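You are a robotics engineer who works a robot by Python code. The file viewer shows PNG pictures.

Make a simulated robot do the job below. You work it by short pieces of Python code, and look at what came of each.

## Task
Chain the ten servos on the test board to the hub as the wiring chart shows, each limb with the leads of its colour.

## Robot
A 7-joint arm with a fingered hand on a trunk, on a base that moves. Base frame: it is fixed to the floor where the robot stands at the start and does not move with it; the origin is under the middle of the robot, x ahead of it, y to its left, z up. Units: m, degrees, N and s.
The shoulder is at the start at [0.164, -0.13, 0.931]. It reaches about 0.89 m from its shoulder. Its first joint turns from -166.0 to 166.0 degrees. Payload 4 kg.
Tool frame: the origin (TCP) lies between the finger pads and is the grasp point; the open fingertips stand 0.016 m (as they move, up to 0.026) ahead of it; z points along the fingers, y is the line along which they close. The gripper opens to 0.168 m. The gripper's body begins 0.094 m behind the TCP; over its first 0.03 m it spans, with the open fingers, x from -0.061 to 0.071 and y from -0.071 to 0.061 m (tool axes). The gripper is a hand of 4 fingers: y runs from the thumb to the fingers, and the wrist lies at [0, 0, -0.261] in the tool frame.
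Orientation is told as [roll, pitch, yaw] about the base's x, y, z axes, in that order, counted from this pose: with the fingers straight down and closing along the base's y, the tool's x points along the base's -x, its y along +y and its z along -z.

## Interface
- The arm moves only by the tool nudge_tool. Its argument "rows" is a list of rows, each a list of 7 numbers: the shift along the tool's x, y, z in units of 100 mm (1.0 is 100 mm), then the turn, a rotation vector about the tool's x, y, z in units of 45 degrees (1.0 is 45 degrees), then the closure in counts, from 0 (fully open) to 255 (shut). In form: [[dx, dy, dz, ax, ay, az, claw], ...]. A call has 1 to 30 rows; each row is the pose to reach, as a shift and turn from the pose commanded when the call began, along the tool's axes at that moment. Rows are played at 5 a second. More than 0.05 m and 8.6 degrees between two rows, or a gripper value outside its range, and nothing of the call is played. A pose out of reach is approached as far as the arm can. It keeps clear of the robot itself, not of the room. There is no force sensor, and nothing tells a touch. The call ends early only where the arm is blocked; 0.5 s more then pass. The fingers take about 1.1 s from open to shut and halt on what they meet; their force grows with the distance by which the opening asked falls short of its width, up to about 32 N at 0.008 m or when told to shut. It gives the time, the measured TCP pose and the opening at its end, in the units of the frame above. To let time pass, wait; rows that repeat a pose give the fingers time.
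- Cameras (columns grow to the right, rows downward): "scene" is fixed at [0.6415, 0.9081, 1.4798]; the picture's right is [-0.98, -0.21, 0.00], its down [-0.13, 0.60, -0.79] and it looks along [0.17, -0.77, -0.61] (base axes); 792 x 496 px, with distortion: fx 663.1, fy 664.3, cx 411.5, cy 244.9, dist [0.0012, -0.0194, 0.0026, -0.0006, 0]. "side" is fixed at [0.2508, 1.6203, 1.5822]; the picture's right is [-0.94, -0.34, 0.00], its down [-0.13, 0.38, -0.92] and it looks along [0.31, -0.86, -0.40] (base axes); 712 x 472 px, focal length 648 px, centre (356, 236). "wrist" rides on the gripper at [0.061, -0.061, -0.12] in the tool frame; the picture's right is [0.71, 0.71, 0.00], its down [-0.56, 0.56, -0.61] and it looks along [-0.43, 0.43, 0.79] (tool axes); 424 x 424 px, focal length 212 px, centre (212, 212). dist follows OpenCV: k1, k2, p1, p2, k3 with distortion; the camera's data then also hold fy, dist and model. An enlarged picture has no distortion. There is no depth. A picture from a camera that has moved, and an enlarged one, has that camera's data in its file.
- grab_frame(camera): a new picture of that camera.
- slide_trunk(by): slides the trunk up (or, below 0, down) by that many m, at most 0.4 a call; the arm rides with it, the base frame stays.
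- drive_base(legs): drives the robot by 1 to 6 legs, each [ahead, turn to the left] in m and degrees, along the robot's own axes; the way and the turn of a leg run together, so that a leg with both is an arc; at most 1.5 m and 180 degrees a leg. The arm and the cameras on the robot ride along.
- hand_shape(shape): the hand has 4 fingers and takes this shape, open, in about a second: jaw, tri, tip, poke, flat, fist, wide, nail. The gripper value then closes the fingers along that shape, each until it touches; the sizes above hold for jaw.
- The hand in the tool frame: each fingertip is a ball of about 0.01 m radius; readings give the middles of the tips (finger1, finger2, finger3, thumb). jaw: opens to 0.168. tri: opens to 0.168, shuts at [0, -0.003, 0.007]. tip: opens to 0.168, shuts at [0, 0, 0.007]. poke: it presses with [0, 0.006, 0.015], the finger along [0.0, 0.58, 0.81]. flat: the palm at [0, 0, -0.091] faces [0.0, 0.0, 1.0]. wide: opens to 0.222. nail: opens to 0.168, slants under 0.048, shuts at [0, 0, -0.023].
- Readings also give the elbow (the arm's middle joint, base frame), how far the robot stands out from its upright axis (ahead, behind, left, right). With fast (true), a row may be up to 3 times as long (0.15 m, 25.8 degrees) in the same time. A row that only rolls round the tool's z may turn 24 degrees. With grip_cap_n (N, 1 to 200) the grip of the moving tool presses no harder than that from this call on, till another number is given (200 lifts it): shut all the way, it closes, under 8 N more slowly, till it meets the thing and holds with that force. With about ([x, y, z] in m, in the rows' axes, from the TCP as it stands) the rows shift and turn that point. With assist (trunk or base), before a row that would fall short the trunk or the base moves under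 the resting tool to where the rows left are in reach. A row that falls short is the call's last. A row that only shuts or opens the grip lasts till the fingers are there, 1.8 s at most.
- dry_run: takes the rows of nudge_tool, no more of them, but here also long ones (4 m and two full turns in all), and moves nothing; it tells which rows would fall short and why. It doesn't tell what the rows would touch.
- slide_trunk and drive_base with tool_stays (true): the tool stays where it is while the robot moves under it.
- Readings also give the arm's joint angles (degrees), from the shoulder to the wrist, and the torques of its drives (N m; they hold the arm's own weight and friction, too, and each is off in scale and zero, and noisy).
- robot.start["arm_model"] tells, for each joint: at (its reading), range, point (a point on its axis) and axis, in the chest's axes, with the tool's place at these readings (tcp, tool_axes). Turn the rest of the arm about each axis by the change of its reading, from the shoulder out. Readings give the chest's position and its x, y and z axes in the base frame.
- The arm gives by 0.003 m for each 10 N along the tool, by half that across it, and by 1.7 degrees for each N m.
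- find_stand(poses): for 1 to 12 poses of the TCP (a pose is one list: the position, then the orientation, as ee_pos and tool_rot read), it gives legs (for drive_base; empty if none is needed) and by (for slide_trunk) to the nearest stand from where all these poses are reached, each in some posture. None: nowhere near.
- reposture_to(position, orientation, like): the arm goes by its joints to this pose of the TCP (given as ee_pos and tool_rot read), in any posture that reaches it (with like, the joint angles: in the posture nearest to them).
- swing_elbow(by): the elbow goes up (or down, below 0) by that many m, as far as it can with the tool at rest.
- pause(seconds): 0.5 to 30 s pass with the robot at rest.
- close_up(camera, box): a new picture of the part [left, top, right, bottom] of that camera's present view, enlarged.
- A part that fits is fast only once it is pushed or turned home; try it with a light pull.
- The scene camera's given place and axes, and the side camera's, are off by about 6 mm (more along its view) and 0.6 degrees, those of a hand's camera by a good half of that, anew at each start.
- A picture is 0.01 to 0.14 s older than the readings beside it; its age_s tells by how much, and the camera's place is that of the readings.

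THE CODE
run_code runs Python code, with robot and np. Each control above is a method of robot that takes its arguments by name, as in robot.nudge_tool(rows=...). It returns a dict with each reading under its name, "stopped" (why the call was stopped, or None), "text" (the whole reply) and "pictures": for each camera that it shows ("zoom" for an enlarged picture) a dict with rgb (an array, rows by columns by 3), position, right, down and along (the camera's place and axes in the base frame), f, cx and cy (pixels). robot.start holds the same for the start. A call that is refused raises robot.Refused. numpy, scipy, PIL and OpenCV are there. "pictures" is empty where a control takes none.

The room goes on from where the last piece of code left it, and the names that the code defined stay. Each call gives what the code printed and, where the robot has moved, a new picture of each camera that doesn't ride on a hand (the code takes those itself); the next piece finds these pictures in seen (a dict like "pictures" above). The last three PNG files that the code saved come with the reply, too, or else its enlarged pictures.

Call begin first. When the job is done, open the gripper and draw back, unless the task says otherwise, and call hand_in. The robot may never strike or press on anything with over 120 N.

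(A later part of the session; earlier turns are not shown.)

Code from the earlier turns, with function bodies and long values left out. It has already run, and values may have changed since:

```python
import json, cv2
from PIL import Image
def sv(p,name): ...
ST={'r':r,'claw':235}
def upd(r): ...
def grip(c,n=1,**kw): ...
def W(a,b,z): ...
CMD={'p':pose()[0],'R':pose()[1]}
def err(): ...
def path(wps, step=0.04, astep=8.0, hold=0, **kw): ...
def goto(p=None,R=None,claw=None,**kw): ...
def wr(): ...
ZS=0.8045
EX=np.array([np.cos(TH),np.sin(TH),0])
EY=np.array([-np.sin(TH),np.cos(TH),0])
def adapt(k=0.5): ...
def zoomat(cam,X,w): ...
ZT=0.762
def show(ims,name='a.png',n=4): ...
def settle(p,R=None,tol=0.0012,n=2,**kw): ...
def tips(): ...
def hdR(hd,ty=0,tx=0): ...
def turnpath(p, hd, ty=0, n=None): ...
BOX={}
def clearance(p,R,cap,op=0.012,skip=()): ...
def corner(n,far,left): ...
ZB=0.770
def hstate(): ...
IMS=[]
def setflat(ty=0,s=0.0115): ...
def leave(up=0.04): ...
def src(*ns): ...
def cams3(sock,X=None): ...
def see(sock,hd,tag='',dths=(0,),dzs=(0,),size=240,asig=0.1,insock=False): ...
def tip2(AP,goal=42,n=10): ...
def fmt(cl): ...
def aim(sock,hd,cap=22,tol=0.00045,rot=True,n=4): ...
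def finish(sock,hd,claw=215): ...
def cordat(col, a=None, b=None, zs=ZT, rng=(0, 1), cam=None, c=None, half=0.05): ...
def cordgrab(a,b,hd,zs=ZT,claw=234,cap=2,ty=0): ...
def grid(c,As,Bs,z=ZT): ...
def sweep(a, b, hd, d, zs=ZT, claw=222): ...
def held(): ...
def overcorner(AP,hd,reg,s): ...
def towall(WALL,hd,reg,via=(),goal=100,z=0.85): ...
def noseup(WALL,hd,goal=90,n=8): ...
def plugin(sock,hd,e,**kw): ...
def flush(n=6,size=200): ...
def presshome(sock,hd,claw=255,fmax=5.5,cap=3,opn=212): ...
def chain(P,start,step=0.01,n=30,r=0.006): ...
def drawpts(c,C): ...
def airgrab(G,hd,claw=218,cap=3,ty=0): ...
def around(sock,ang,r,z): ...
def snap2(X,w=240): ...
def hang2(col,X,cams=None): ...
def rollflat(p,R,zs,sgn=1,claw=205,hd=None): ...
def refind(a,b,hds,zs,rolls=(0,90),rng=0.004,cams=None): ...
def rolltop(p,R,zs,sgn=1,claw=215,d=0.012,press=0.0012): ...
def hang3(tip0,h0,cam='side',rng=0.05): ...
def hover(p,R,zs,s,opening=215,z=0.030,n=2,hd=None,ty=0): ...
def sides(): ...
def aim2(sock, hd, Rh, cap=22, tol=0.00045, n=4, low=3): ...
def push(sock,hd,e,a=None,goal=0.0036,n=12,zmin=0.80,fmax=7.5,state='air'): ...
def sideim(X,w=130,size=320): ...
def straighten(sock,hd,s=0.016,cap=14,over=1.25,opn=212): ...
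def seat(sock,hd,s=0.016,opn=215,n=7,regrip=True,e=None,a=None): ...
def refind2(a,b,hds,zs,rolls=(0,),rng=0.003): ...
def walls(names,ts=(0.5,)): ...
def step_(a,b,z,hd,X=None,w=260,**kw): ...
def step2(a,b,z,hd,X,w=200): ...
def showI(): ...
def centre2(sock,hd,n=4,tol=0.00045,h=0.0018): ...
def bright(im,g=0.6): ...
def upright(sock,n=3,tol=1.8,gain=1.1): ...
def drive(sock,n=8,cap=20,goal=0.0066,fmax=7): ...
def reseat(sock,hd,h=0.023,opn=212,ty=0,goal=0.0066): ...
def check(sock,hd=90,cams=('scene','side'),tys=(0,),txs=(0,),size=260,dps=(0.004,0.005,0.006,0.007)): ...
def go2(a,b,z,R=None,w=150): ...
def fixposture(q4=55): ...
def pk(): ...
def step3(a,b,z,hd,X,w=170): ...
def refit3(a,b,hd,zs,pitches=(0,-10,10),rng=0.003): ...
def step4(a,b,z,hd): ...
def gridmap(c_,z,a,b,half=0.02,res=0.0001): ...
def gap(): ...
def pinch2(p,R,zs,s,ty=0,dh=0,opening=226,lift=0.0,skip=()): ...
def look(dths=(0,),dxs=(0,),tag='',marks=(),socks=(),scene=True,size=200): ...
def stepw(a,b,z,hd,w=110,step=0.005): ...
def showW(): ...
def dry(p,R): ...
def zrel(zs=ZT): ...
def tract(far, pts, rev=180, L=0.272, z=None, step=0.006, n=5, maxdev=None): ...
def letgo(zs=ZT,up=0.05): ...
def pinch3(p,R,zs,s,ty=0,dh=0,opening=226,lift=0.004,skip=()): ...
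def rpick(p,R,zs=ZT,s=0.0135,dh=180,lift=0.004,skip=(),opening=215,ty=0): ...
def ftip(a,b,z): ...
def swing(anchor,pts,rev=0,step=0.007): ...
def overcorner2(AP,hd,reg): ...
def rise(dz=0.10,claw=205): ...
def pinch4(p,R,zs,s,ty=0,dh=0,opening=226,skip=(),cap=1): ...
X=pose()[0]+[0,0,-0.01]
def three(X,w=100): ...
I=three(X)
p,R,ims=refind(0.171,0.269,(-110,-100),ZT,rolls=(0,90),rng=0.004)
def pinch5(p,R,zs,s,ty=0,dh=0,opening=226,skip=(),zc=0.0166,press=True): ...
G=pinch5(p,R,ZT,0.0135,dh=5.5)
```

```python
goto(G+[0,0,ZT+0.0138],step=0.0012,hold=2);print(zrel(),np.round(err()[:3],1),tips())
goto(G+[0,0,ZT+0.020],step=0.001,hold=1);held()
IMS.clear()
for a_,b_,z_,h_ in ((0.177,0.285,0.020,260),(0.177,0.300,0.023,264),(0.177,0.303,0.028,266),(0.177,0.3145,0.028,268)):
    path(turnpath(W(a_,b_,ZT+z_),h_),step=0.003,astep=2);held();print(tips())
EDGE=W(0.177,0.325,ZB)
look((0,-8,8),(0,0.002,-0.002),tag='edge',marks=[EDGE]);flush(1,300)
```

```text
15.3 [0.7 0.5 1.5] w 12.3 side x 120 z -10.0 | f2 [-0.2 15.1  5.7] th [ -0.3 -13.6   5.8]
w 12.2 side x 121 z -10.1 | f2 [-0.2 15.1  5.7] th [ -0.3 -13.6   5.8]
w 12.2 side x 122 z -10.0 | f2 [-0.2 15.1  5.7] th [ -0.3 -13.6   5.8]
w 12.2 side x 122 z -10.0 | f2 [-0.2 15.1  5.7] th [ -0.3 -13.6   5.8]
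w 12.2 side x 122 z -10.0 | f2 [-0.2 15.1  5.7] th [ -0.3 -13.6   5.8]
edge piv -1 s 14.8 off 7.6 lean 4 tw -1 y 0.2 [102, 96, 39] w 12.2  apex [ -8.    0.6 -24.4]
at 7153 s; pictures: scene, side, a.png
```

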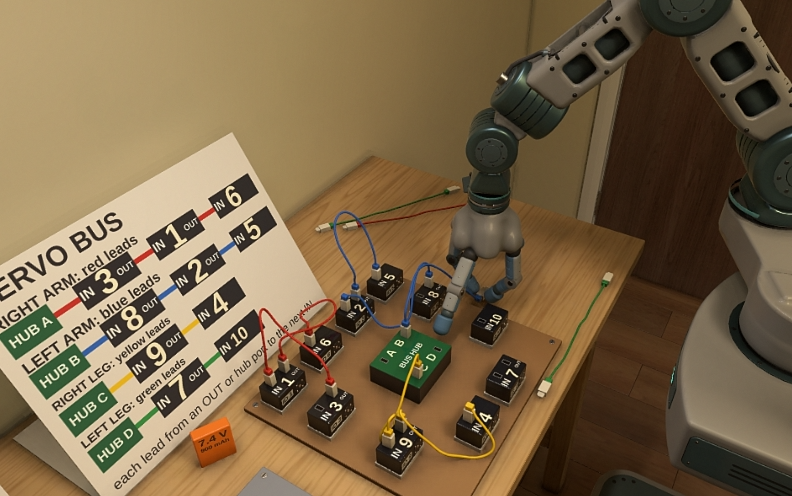

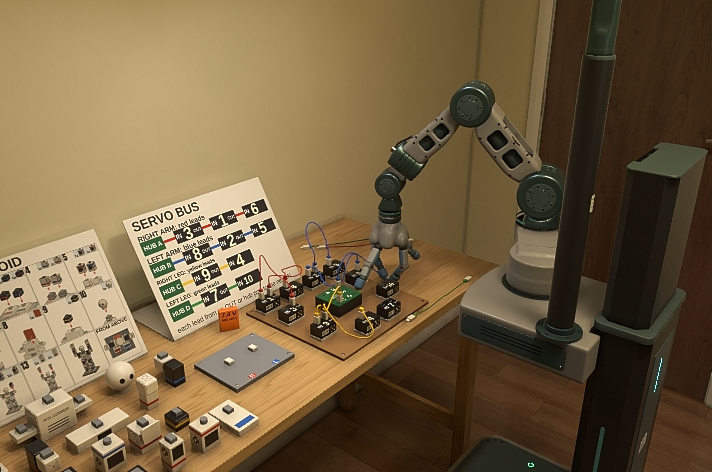

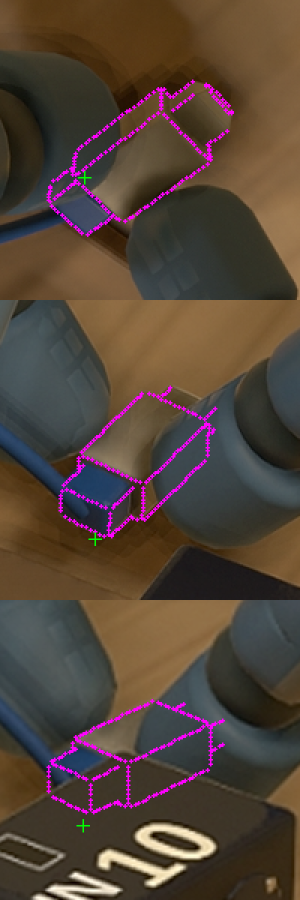

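```python
IMS.clear()
for b_,z_ in ((0.3155,0.0215),(0.3152,0.019),(0.3148,0.0165)):
    goto(W(0.177,b_,ZT+z_),step=0.0015,hold=2);print(zrel(),np.round(err()[:3],1),tips());held()
    look((0,6,12),(0,0.002),tag='edge',marks=[EDGE])
flush(3,260)
```

```text
21.0 [-0.3  1.2 -0.5] w 12.2 side x 122 z -10.0 | f2 [-0.2 15.1  5.7] th [ -0.3 -13.6   5.8]
edge piv -2 s 14.7 off 7.7 lean 4 tw 0 y 0.1 [86, 100, 28] w 12.2 NOREG apex [  0.3   1.5 -23.6]
20.0 [-1.   1.1  1. ] w 12.2 side x 122 z -10.0 | f2 [-0.2 15.1  5.7] th [ -0.3 -13.6   5.8]
edge piv -1 s 15.5 off 5.8 lean 5 tw 2 y 1.1 [58, 97, 28] w 12.2  apex [ -0.2  -0.4 -21.5]
16.9 [1.1 0.5 0.4] w 12.2 side x 122 z -10.0 | f2 [-0.2 15.1  5.7] th [ -0.3 -13.6   5.8]
edge piv 0 s 15.0 off 7.1 lean 5 tw -1 y 0.5 [84, 96, 29] w 12.2  apex [  1.8   0.6 -22.7]
at 7156 s; pictures: scene, side, a.png
```

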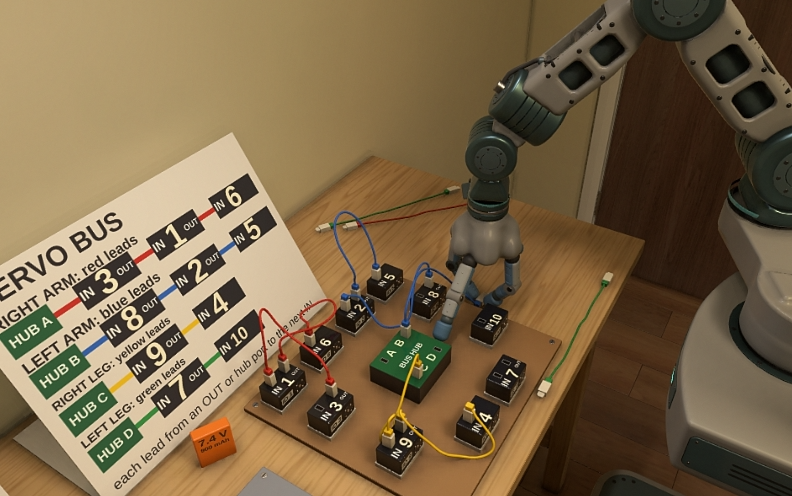

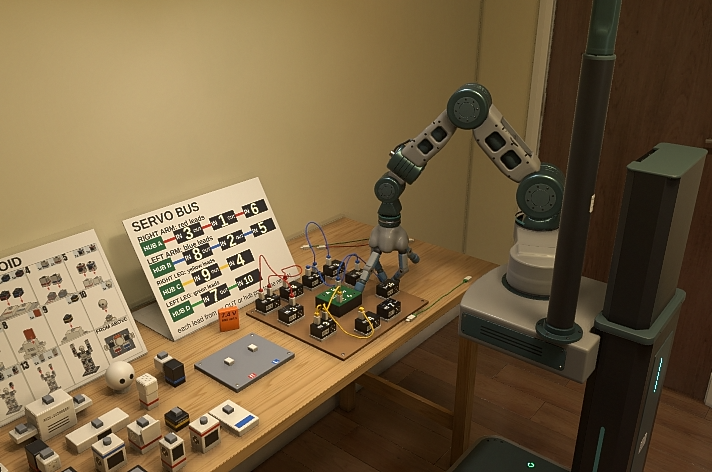

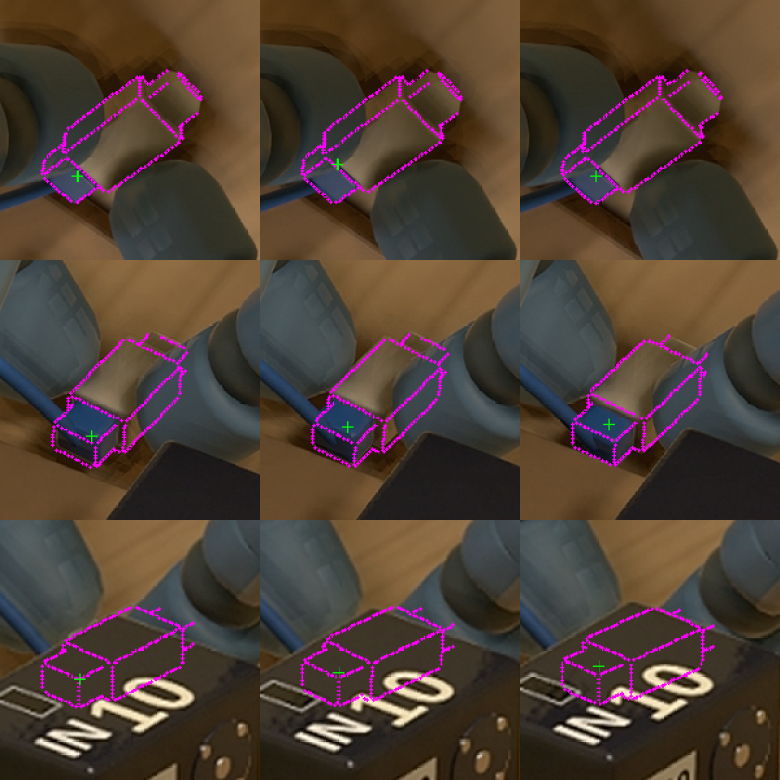

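```python
goto(W(0.177,0.313,ZT+0.028),step=0.002,hold=2);held()
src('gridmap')
cs=cams3('10i',W(0.177,0.33,ZB))
ims=[gridmap(c_,ZB,0.185,0.33,half=0.02,res=0.0001) for c_ in cs[:2]]
show([bright(i) for i in ims],n=2)
```

```text
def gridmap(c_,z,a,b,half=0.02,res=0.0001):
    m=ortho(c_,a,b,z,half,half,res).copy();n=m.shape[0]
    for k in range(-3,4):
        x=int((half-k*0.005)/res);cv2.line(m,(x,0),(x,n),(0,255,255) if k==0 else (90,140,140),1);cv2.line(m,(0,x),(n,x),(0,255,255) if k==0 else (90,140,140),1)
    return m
at 7158 s; pictures: scene, side, a.png
```

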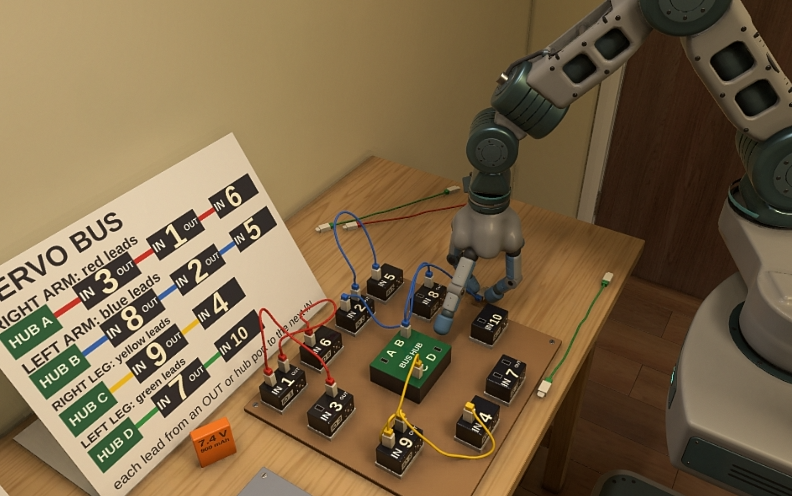

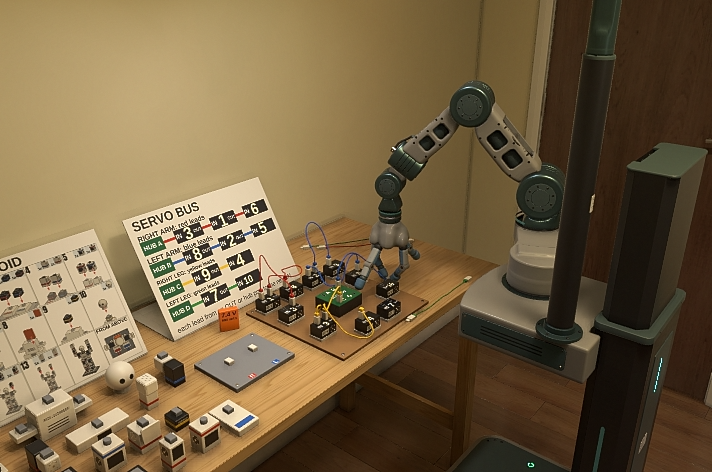

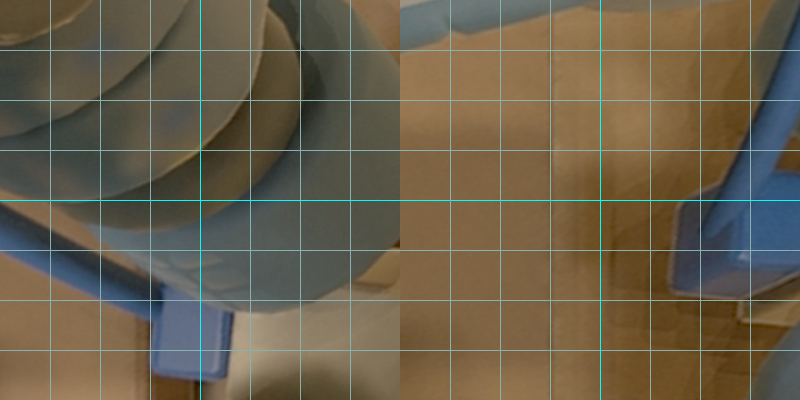

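```python
EDGE=W(0.177,0.3352,ZB);IMS.clear()
print(fmt(clearance(W(0.177,0.3248,ZT+0.0165),hdR(268),1)))
goto(W(0.177,0.3248,ZT+0.028),step=0.003,hold=1);held()
for b_,z_ in ((0.3248,0.0215),(0.3248,0.019),(0.3245,0.0165)):
    goto(W(0.177,b_,ZT+z_),step=0.0015,hold=2);print(zrel(),np.round(err()[:3],1),tips());held()
    look((0,6,12),(0,0.002),tag='edge',marks=[EDGE])
flush(3,260)
```

```text
{'rear': (3.8, 'hub'), 'pinch': (13.0, 's10'), 'front': (16.8, 'table'), 'palm': (29.2, 'plug8o')}
21.9 [0.2 0.6 0.4] w 12.2 side x 122 z -10.0 | f2 [-0.2 15.1  5.7] th [ -0.3 -13.6   5.8]
edge piv 16 s 16.3 off 6.1 lean 5 tw 0 y 0.5 [78, 76, 38] w 12.2  apex [ -5.1   0.2 -21.5]
19.2 [0.3 0.3 0.2] w 12.3 side x 122 z -10.0 | f2 [-0.2 15.1  5.7] th [ -0.3 -13.6   5.8]
edge piv 23 s 16.7 off 5.9 lean 4 tw -0 y 0.1 [110, 75, 27] w 12.3  apex [ -4.5  -0.3 -21.4]
18.7 [0.8 0.7 2.2] w 12.3 side x 122 z -10.0 | f2 [-0.2 15.1  5.7] th [ -0.3 -13.6   5.8]
edge piv 23 s 15.9 off 4.2 lean 4 tw -0 y -0.2 [118, 81, 31] w 12.3  apex [ -4.7   0.  -21.9]
at 7163 s; pictures: scene, side, a.png
```

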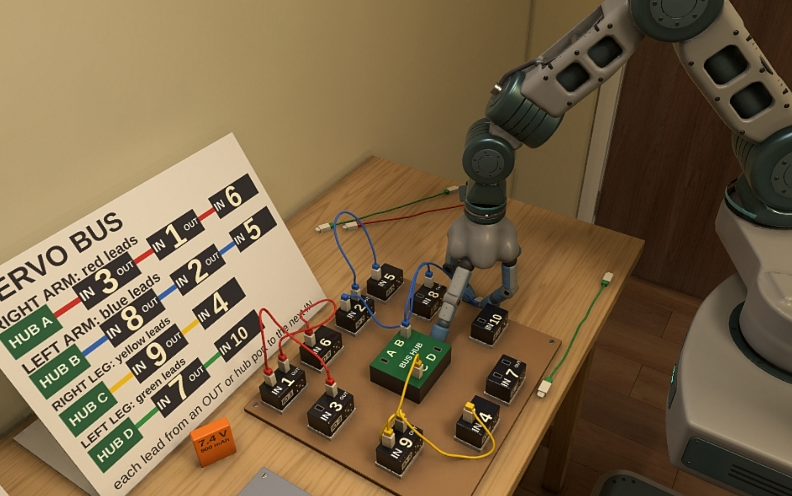

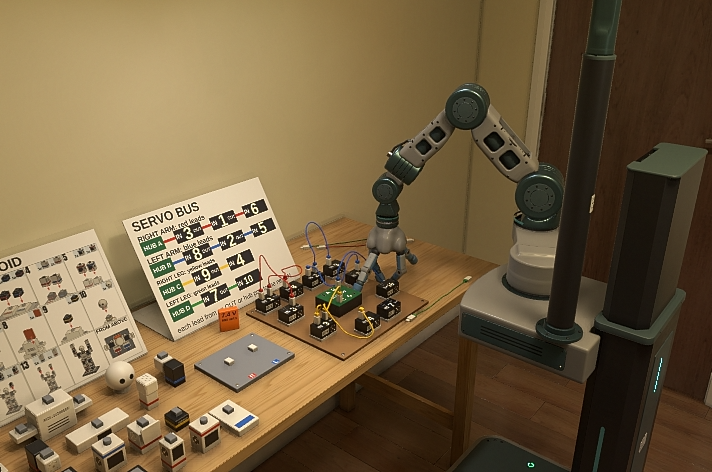

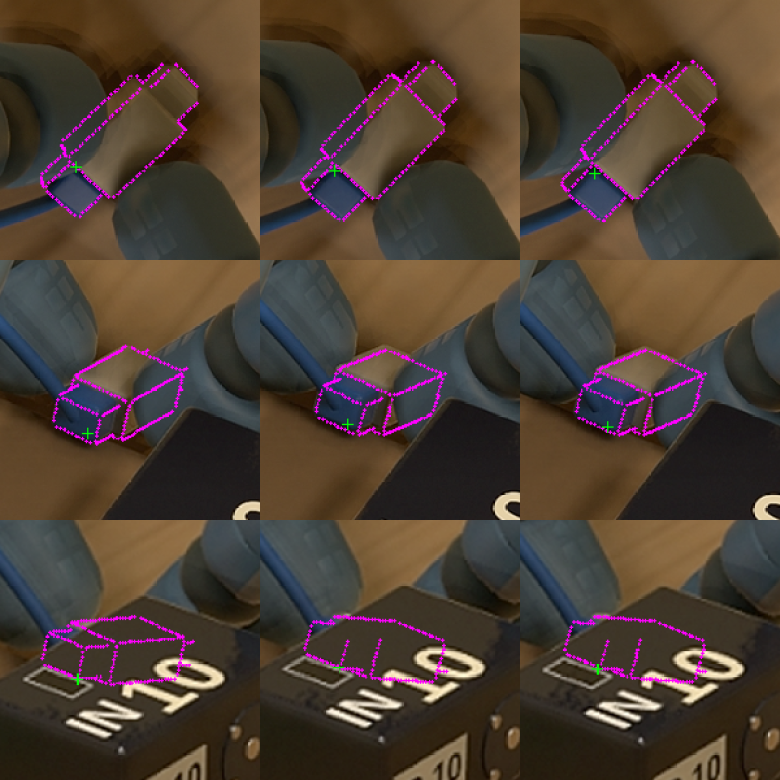

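```python
IMS.clear()
goto(W(0.177,0.3228,ZT+0.0165),step=0.001,hold=2);print(zrel(),np.round(err()[:3],1),tips());held()
look((0,-6),(0,0.002),tag='edge',marks=[EDGE])
goto(W(0.177,0.3228,ZT+0.0155),step=0.001,hold=2);print(zrel(),np.round(err()[:3],1),tips());held()
look((0,-6),(0,0.002),tag='edge',marks=[EDGE])
flush(3,260)
```

```text
17.5 [0.3 0.6 1. ] w 12.3 side x 122 z -10.0 | f2 [-0.2 15.1  5.7] th [ -0.3 -13.6   5.8]
edge piv 21 s 15.9 off 4.4 lean 2 tw -1 y -0.3 [114, 83, 24] w 12.3  apex [ -4.7  -0.8 -23.4]
17.0 [0.3 0.6 1.5] w 12.3 side x 122 z -10.0 | f2 [-0.2 15.1  5.7] th [ -0.3 -13.6   5.8]
edge piv 21 s 15.8 off 4.0 lean 2 tw -0 y -0.3 [118, 79, 30] w 12.3  apex [ -4.7  -0.7 -23.4]
at 7164 s; pictures: scene, side, a.png
```

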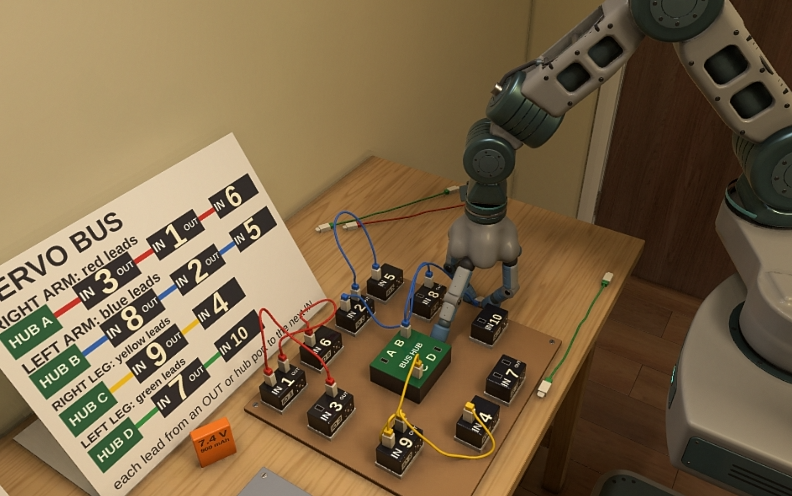

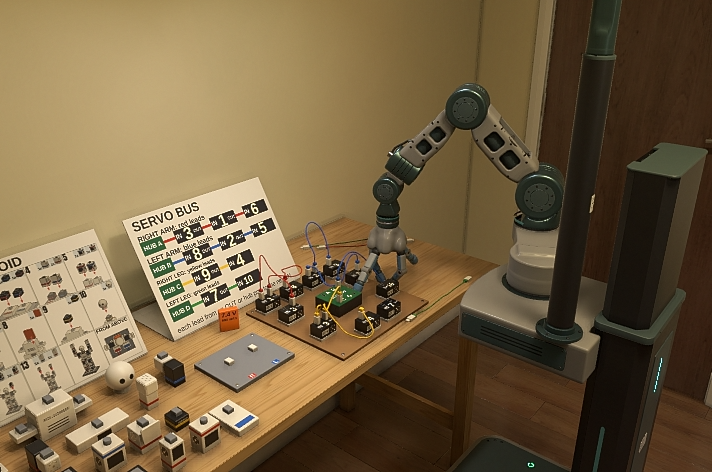

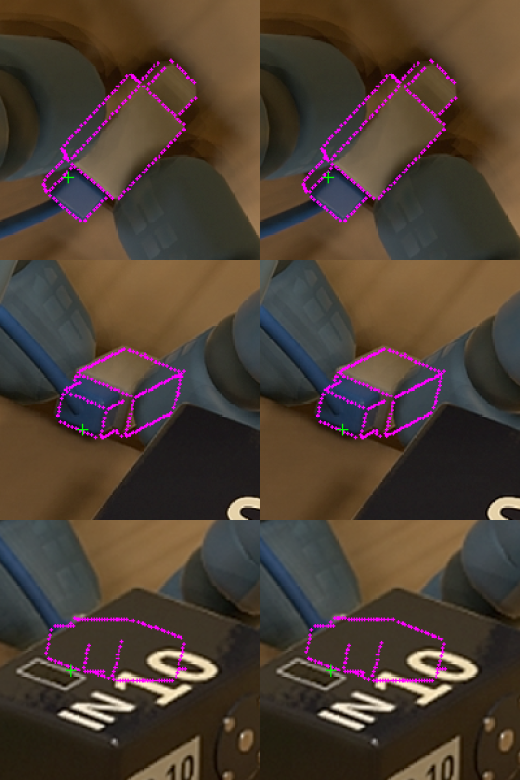

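```python
IMS.clear()
goto(W(0.177,0.322,ZT+0.0185),step=0.001,hold=1);grip(255,3,grip_cap_n=2);ST['cap']=2
goto(W(0.177,0.319,ZT+0.03),step=0.003,hold=1);held();look((0,-8,-16),(0,0.002),tag='lifted')
for a_,b_,z_,h_ in ((0.172,0.312,0.815,264),(0.155,0.315,0.836,256),(0.128,0.328,0.84,244)):
    path(turnpath(W(a_,b_,z_),h_),step=0.006,astep=3);held()
AP=corner('s10',0,0)
overcorner2(AP,232,'10i')
try: tip2(AP)
finally: flush(7,170)
```

```text
lifted piv 20 s 16.0 off 4.1 lean 2 tw -2 y 0.5 [108, 81, 53] w 11.8  
over piv 22 s 15.8 off 4.8 lean 3 tw 1 y -0.0 [101, 78, 46] w 11.8  apex [-16.4  -0.3 -11.7]
push 18 piv 28 s 15.8 off 1.9 lean 2 tw 3 y 0.5 [101, 67, 38] w 11.9  apex [ -4.2  -1.  -17. ]
push 26 piv 41 s 15.3 off 2.4 lean 2 tw 2 y 0.7 [94, 68, 27] w 11.8  apex [ -3.7   0.5 -24.5]
push 26 piv 57 s 15.8 off 1.4 lean -0 tw 0 y 1.2 [73, 54, 38] w 11.7  apex [ -3.4  -0.1 -26.3]
at 7181 s; pictures: scene, side, a.png
```

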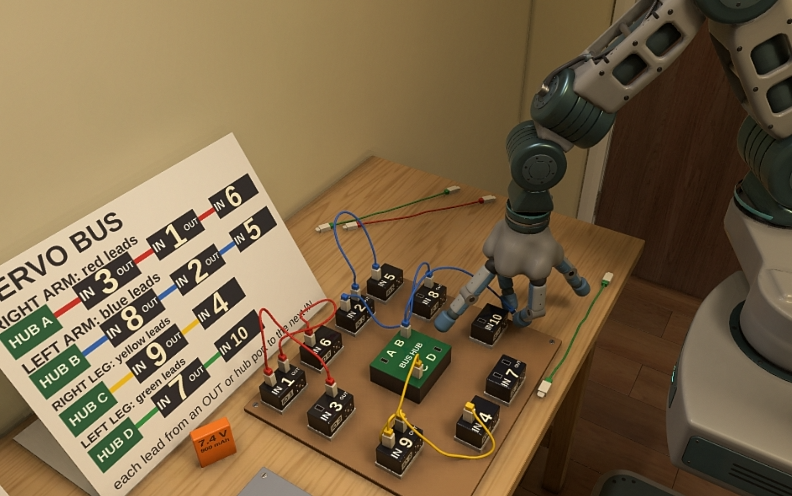

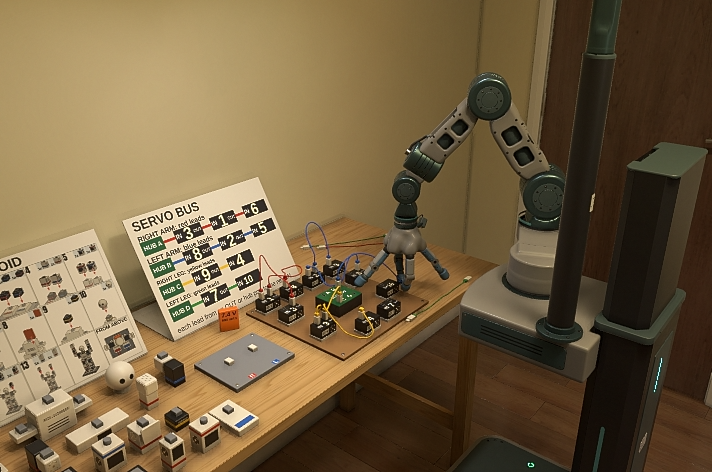

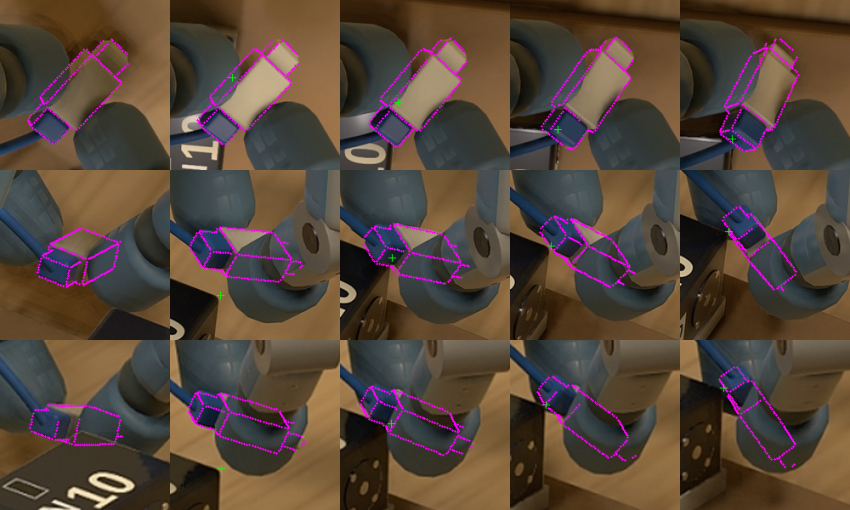

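```python
IMS.clear();leave(0.035);held()
WALL=W(0.131,BOX['s10'][3],ZS)
try: towall(WALL,270,'10i',via=[(W(0.10,0.36,0.856),248),(W(0.115,0.40,0.856),264)],goal=100,z=0.855)
finally: flush(8,150)
print(ST['r']['joint angles']);sv(zoomat('scene',W(0.18,0.43,0.84),200),'b.png');sv(zoomat('side',W(0.18,0.43,0.84),140),'c.png')
```

```text
carried piv 58 s 16.1 off 2.5 lean 2 tw 0 y 0.7 [78, 67, 79] w 11.7  
wall piv 59 s 15.4 off 1.2 lean 3 tw 0 y 1.5 [81, 68, 71] w 11.7  
down piv 58 s 15.9 off 1.9 lean 3 tw 1 y 1.2 [94, 63, 82] w 11.7  
nose piv 73 s 15.8 off 2.0 lean 2 tw 1 y 1.0 [69, 107, 88] w 11.7  
     wall [ 7.3 -1.8 21.5] nose [ 6.5 -0.3 25.6]
nose piv 92 s 15.5 off 2.3 lean 1 tw 1 y 1.0 [48, 123, 118] w 11.7  
     wall [-0.4 -0.8 24.5] nose [-0.7 -0.5 26.3]
nose piv 102 s 15.0 off 2.2 lean 2 tw -0 y 1.1 [59, 135, 122] w 11.7  
     wall [-3.4 -0.8 23.3] nose [-4.2 -0.3 25.4]
after piv 93 s 14.7 off 2.1 lean 1 tw 1 y 1.0 [63, 134, 122] w 11.7  
[56.1, -93.6, 24.2, 114.9, 0.1, 41.1, -141.9]
at 7194 s; pictures: scene, side, a.png, b.png, c.png
```

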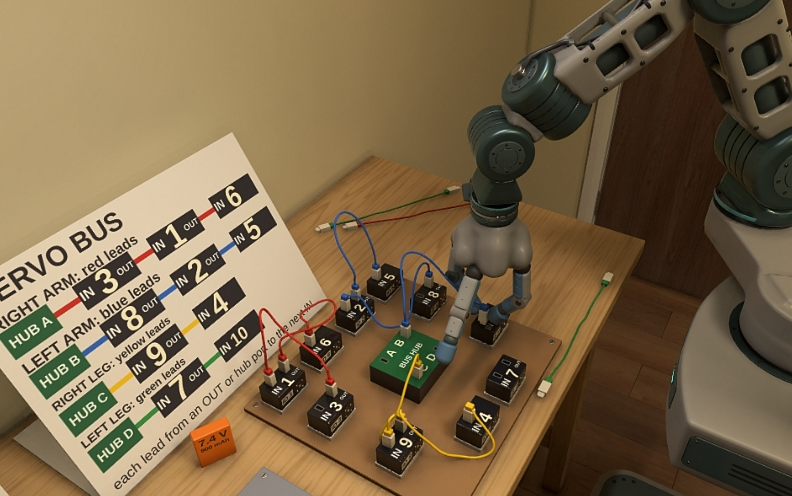

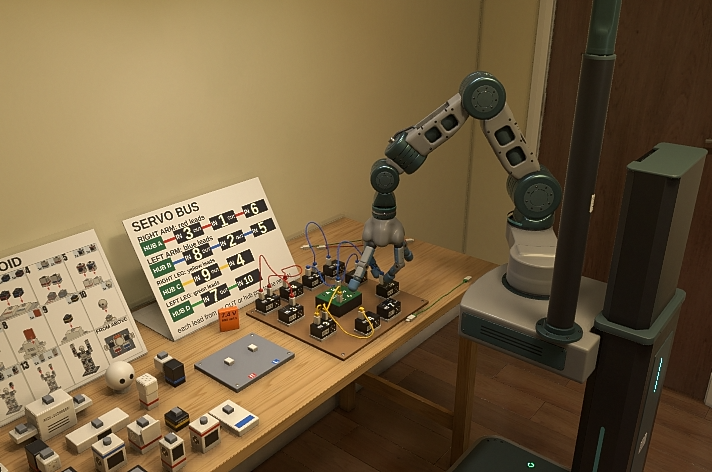

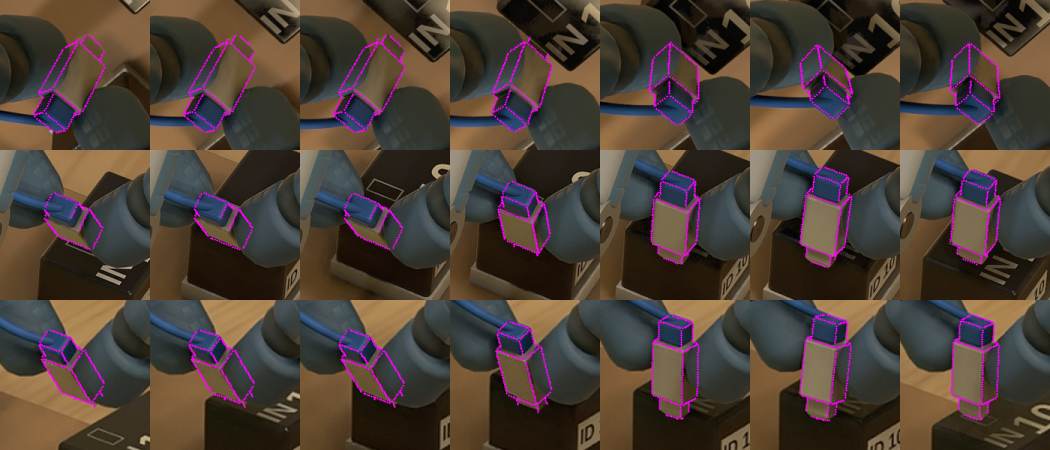

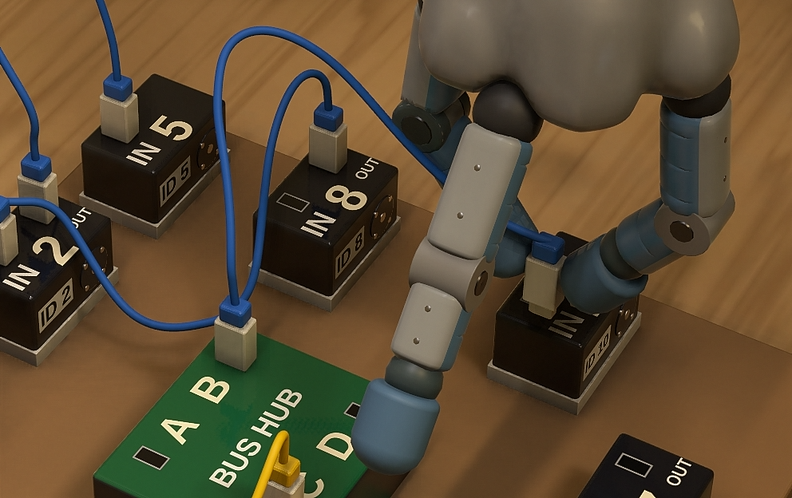

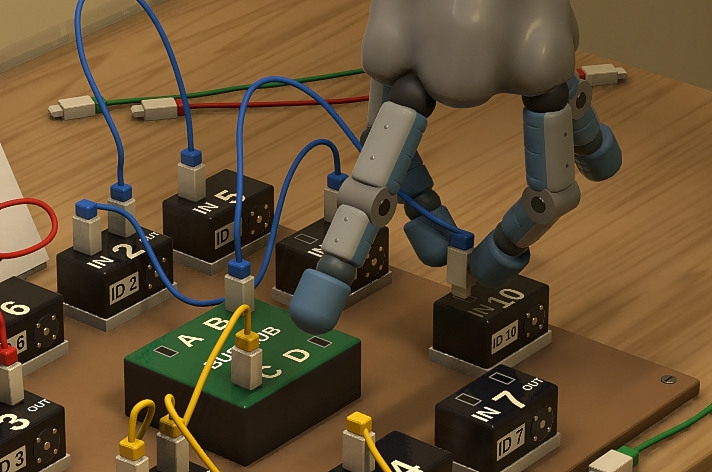

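```python
grip(255,3,grip_cap_n=5);I=[];X=W(0.21,0.39,0.85)
def mv(a,b,z,hd,ty=0,tx=0,w=230,step=0.008,pic=True):
    goto(W(a,b,z),hdR(hd,ty,tx),step=step,astep=3,hold=1);ST['hd']=hd;held()
    if pic: I.append(snap2(X,w))
mv(0.131,0.40,0.87,268,pic=False)
mv(0.145,0.33,0.88,264,-8,pic=False)
mv(0.165,0.275,0.885,260,-18)
mv(0.20,0.27,0.885,256,-18)
mv(0.225,0.275,0.888,252,-18)
showI();print(tips())
```

```text
w 11.5 side x 103 z 2.9 | f2 [-0.3 14.4  5.6] th [ -0.3 -13.6   5.8]
at 7204 s; pictures: scene, side, a.png
```

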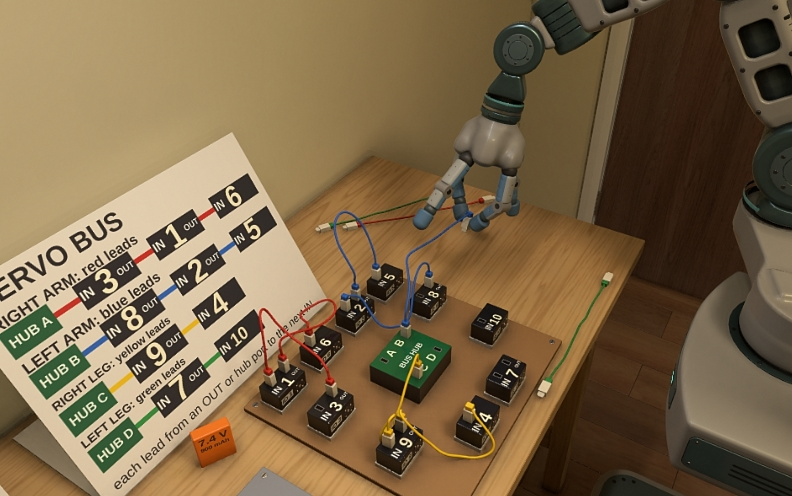

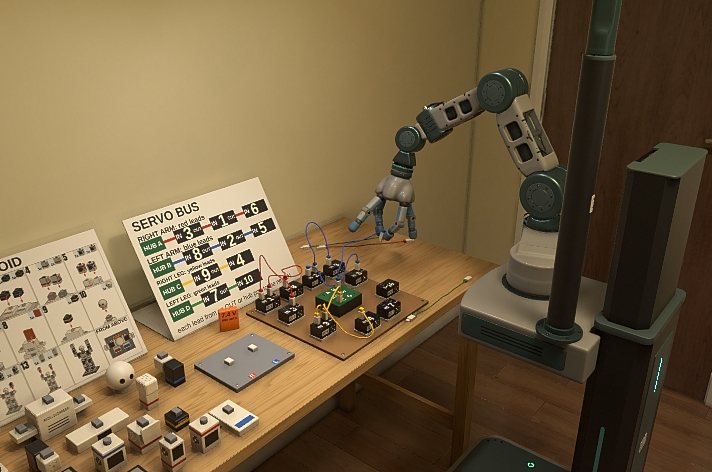

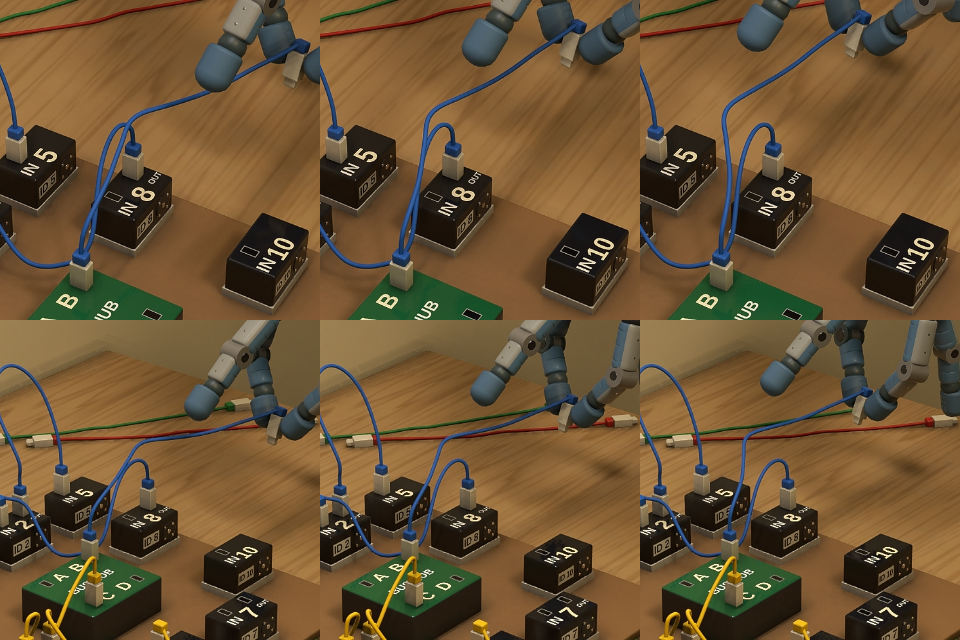

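```python
I=[]
mv(0.225,0.275,0.888,232,-18,pic=False)
mv(0.215,0.28,0.885,230,0)
mv(0.205,0.32,0.88,234,0)
mv(0.20,0.36,0.875,240,0)
mv(0.20,0.39,0.868,246,0)
showI();print(tips())
```

```text
w 11.5 side x 102 z 2.7 | f2 [-0.3 14.4  5.6] th [ -0.3 -13.6   5.8]
at 7212 s; pictures: scene, side, a.png
```

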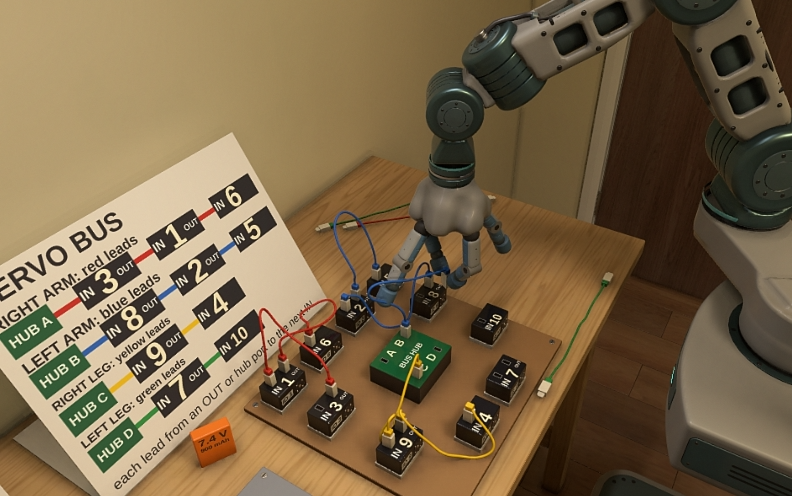

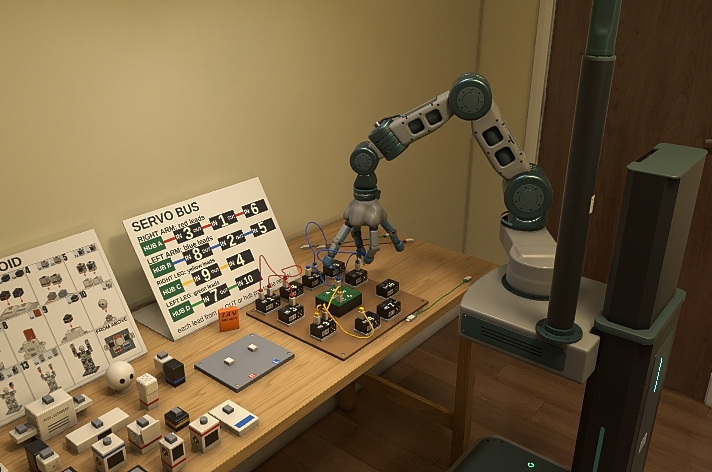

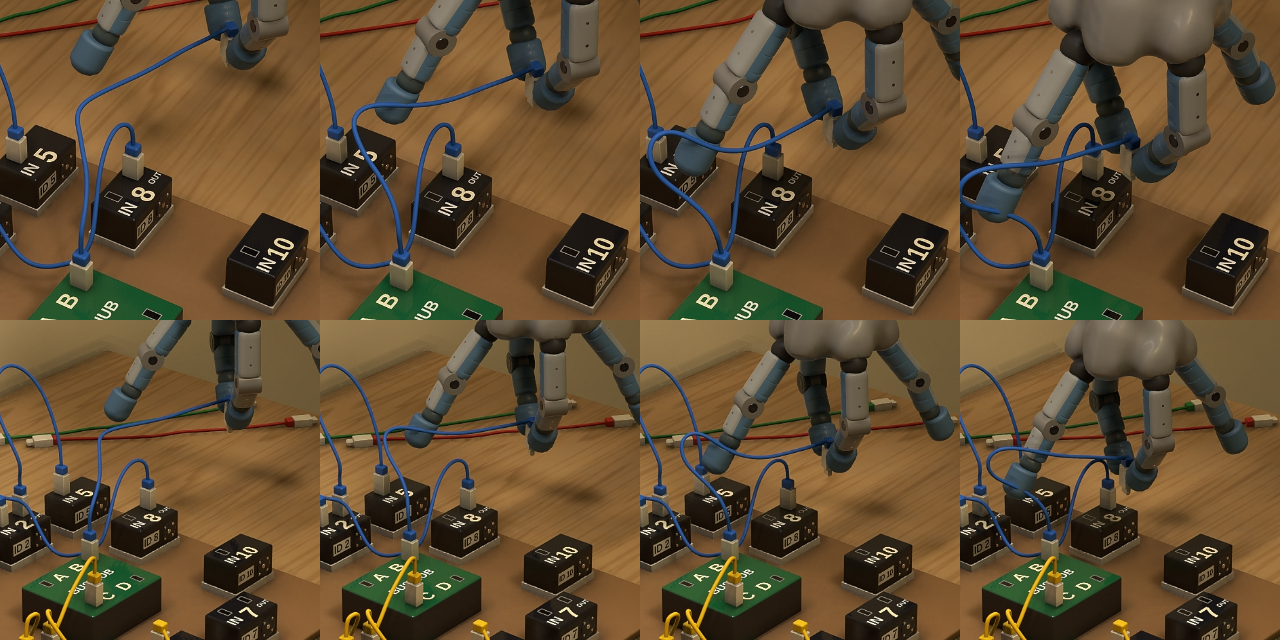

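```python
I=[];X=W(0.235,0.42,0.84)
mv(0.205,0.395,0.846,250,0,w=180)
mv(0.225,0.395,0.844,260,0,w=180,step=0.005)
mv(0.243,0.394,0.843,270,0,w=180,step=0.005)
showI();print(tips(),ST['r']['joint angles'])
sock,hd='8i',270;IMS.clear()
e,a=see(sock,hd,'over',dths=(0,-6,6),dzs=(0,0.002),size=260);show(IMS[-1],'b.png');IMS.clear()
```

```text
w 11.5 side x 102 z 2.7 | f2 [-0.3 14.4  5.6] th [ -0.3 -13.6   5.8] [47.0, -73.8, 34.4, 96.3, -0.3, 49.5, -152.3]
over tip [-3.2  5.6 12.7] ang [-0.7 -3.2  0.8] | piv 93 s 14.8 off 2.2 [50, 119, 118] errz 0.8 w 11.5
at 7216 s; pictures: scene, side, a.png, b.png
```

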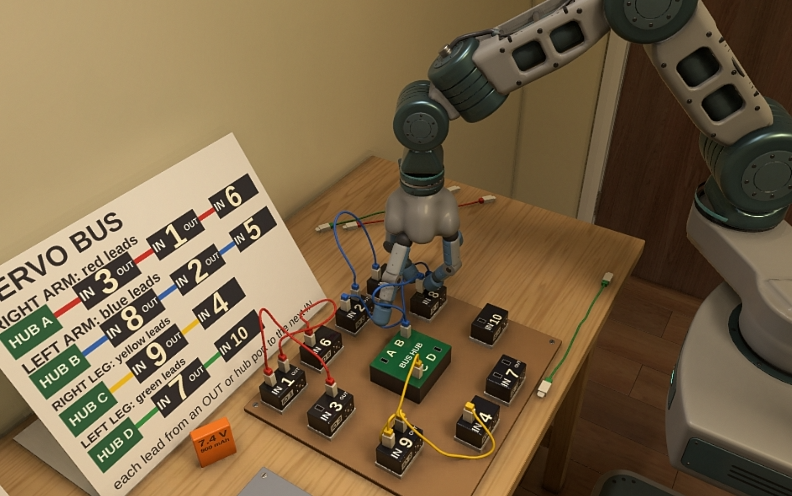

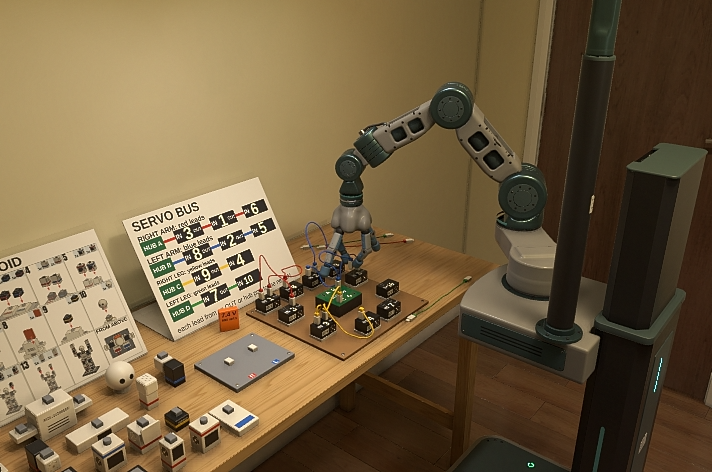

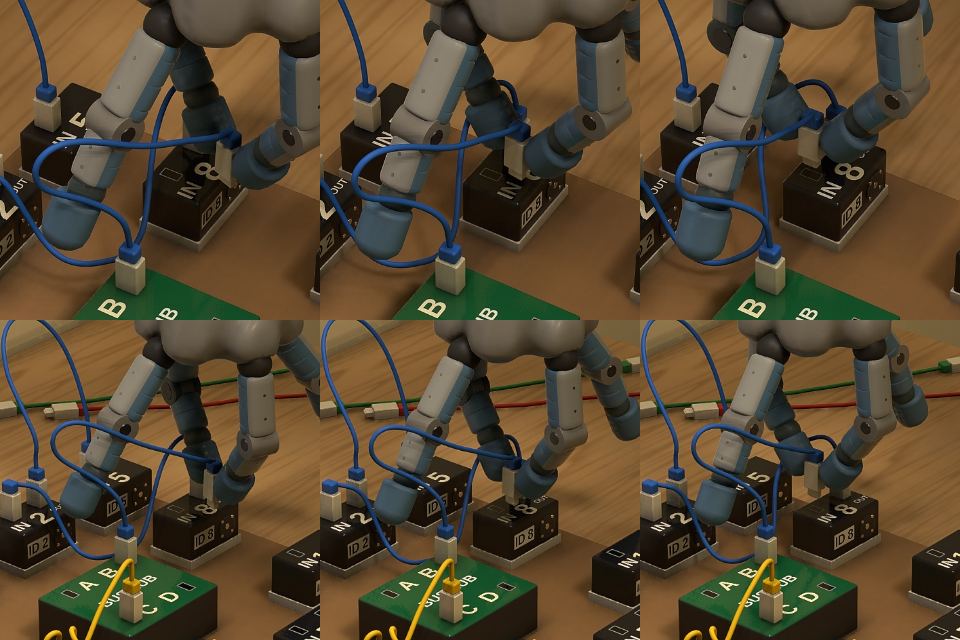

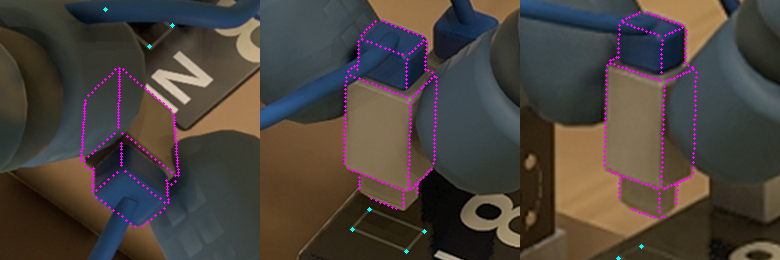

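```python
e,a=aim(sock,hd,cap=11)
grip(255,4,grip_cap_n=16);e,a=see(sock,hd,'cap16',asig=0.05,size=200)
if abs(hstate()[2])<0.003:
    grip(255,4,grip_cap_n=22);e,a=see(sock,hd,'cap22',asig=0.05,size=200)
flush(7,170)
```

```text
10mm tip [ 0.4  0.2 10.5] ang [ 0.4 -2.9  0.8] | piv 93 s 14.8 off 2.2 [49, 120, 114] errz 1.2 w 10.8 
4mm tip [ 0.6 -0.3  4.4] ang [-0.1 -0.7  0.1] | piv 94 s 15.7 off 2.4 [69, 112, 107] errz 3.5 w 10.8 
ctr tip [-0.3  0.7  1.4] ang [-0.3 -0.7 -0.2] | piv 93 s 15.9 off 2.4 [63, 129, 115] errz 1.3 w 10.8 
ctr tip [ 0.4 -0.1  1.4] ang [-0.2 -0.5 -0.3] | piv 93 s 16.6 off 2.7 [65, 124, 113] errz 2.1 w 10.8 
hand [-0.4  2.9 -0.8] clear at 4 mm deep {'rear': (6.7, 'hub'), 'pinch': (5.8, 's8')}
cap16 tip [ 0.5 -0.   1.6] ang [ 0.  -0.4 -0.3] | piv 93 s 16.4 off 2.8 [57, 120, 119] errz 2.1 w 10.8 
cap22 tip [0.6 0.  1.9] ang [ 0.9 -0.5 -0.1] | piv 93 s 16.1 off 2.8 [53, 125, 115] errz 2.1 w 11.1
at 7222 s; pictures: scene, side, a.png
```

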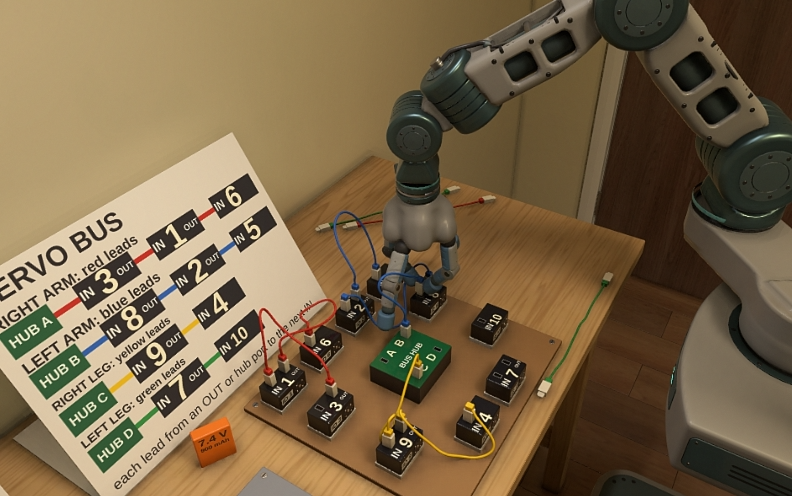

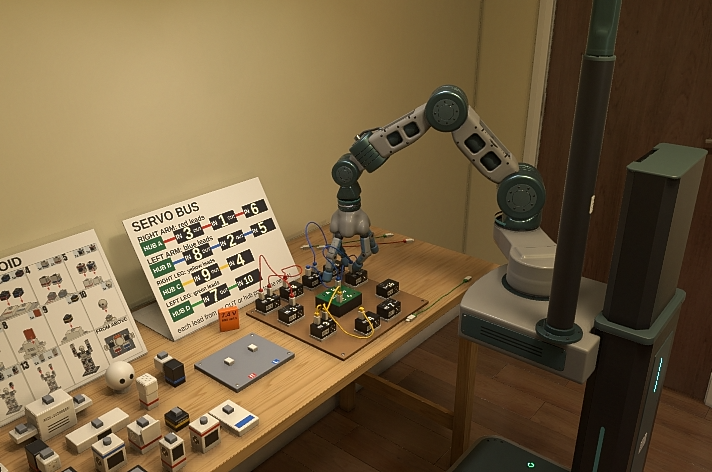

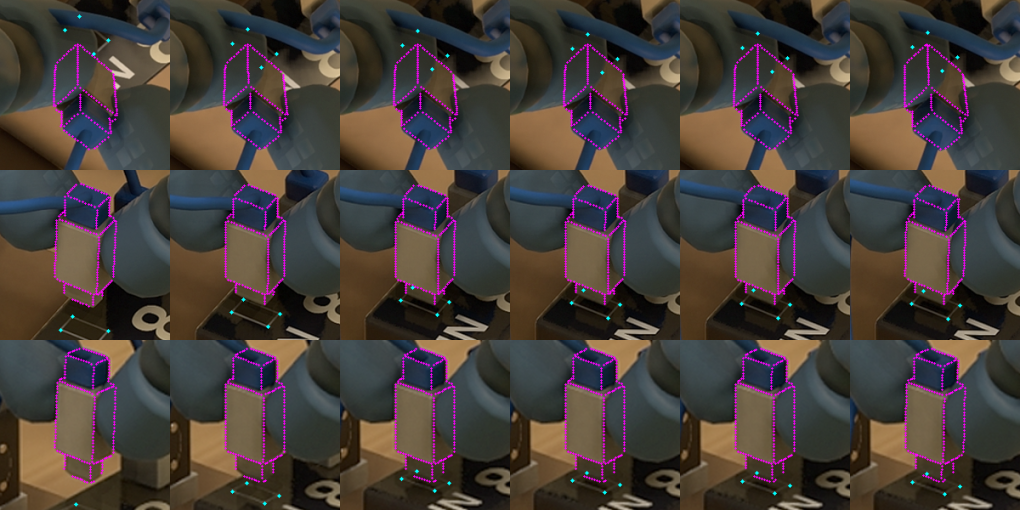

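```python
print(np.round(err(),1),ST['r']['chest position'],ST['r']['joint torques'])
X=W(0.25,0.41,0.83)
Image.fromarray(bright(zoomat('scene',X,150)['rgb'])).save('a.png');Image.fromarray(bright(zoomat('side',X,110)['rgb'])).save('b.png');Image.fromarray(bright(cv2.resize(wr()['rgb'],(700,700)))).save('c.png')
```

```text
[ 0.3 -0.4  2.1  0.2  0.   0.3] [0.2508, 0.2817, 1.0683] [-0.09, 0.78, -16.61, -4.86, 0.21, 0.04, -0.1]
at 7222 s; pictures: a.png, b.png, c.png
```

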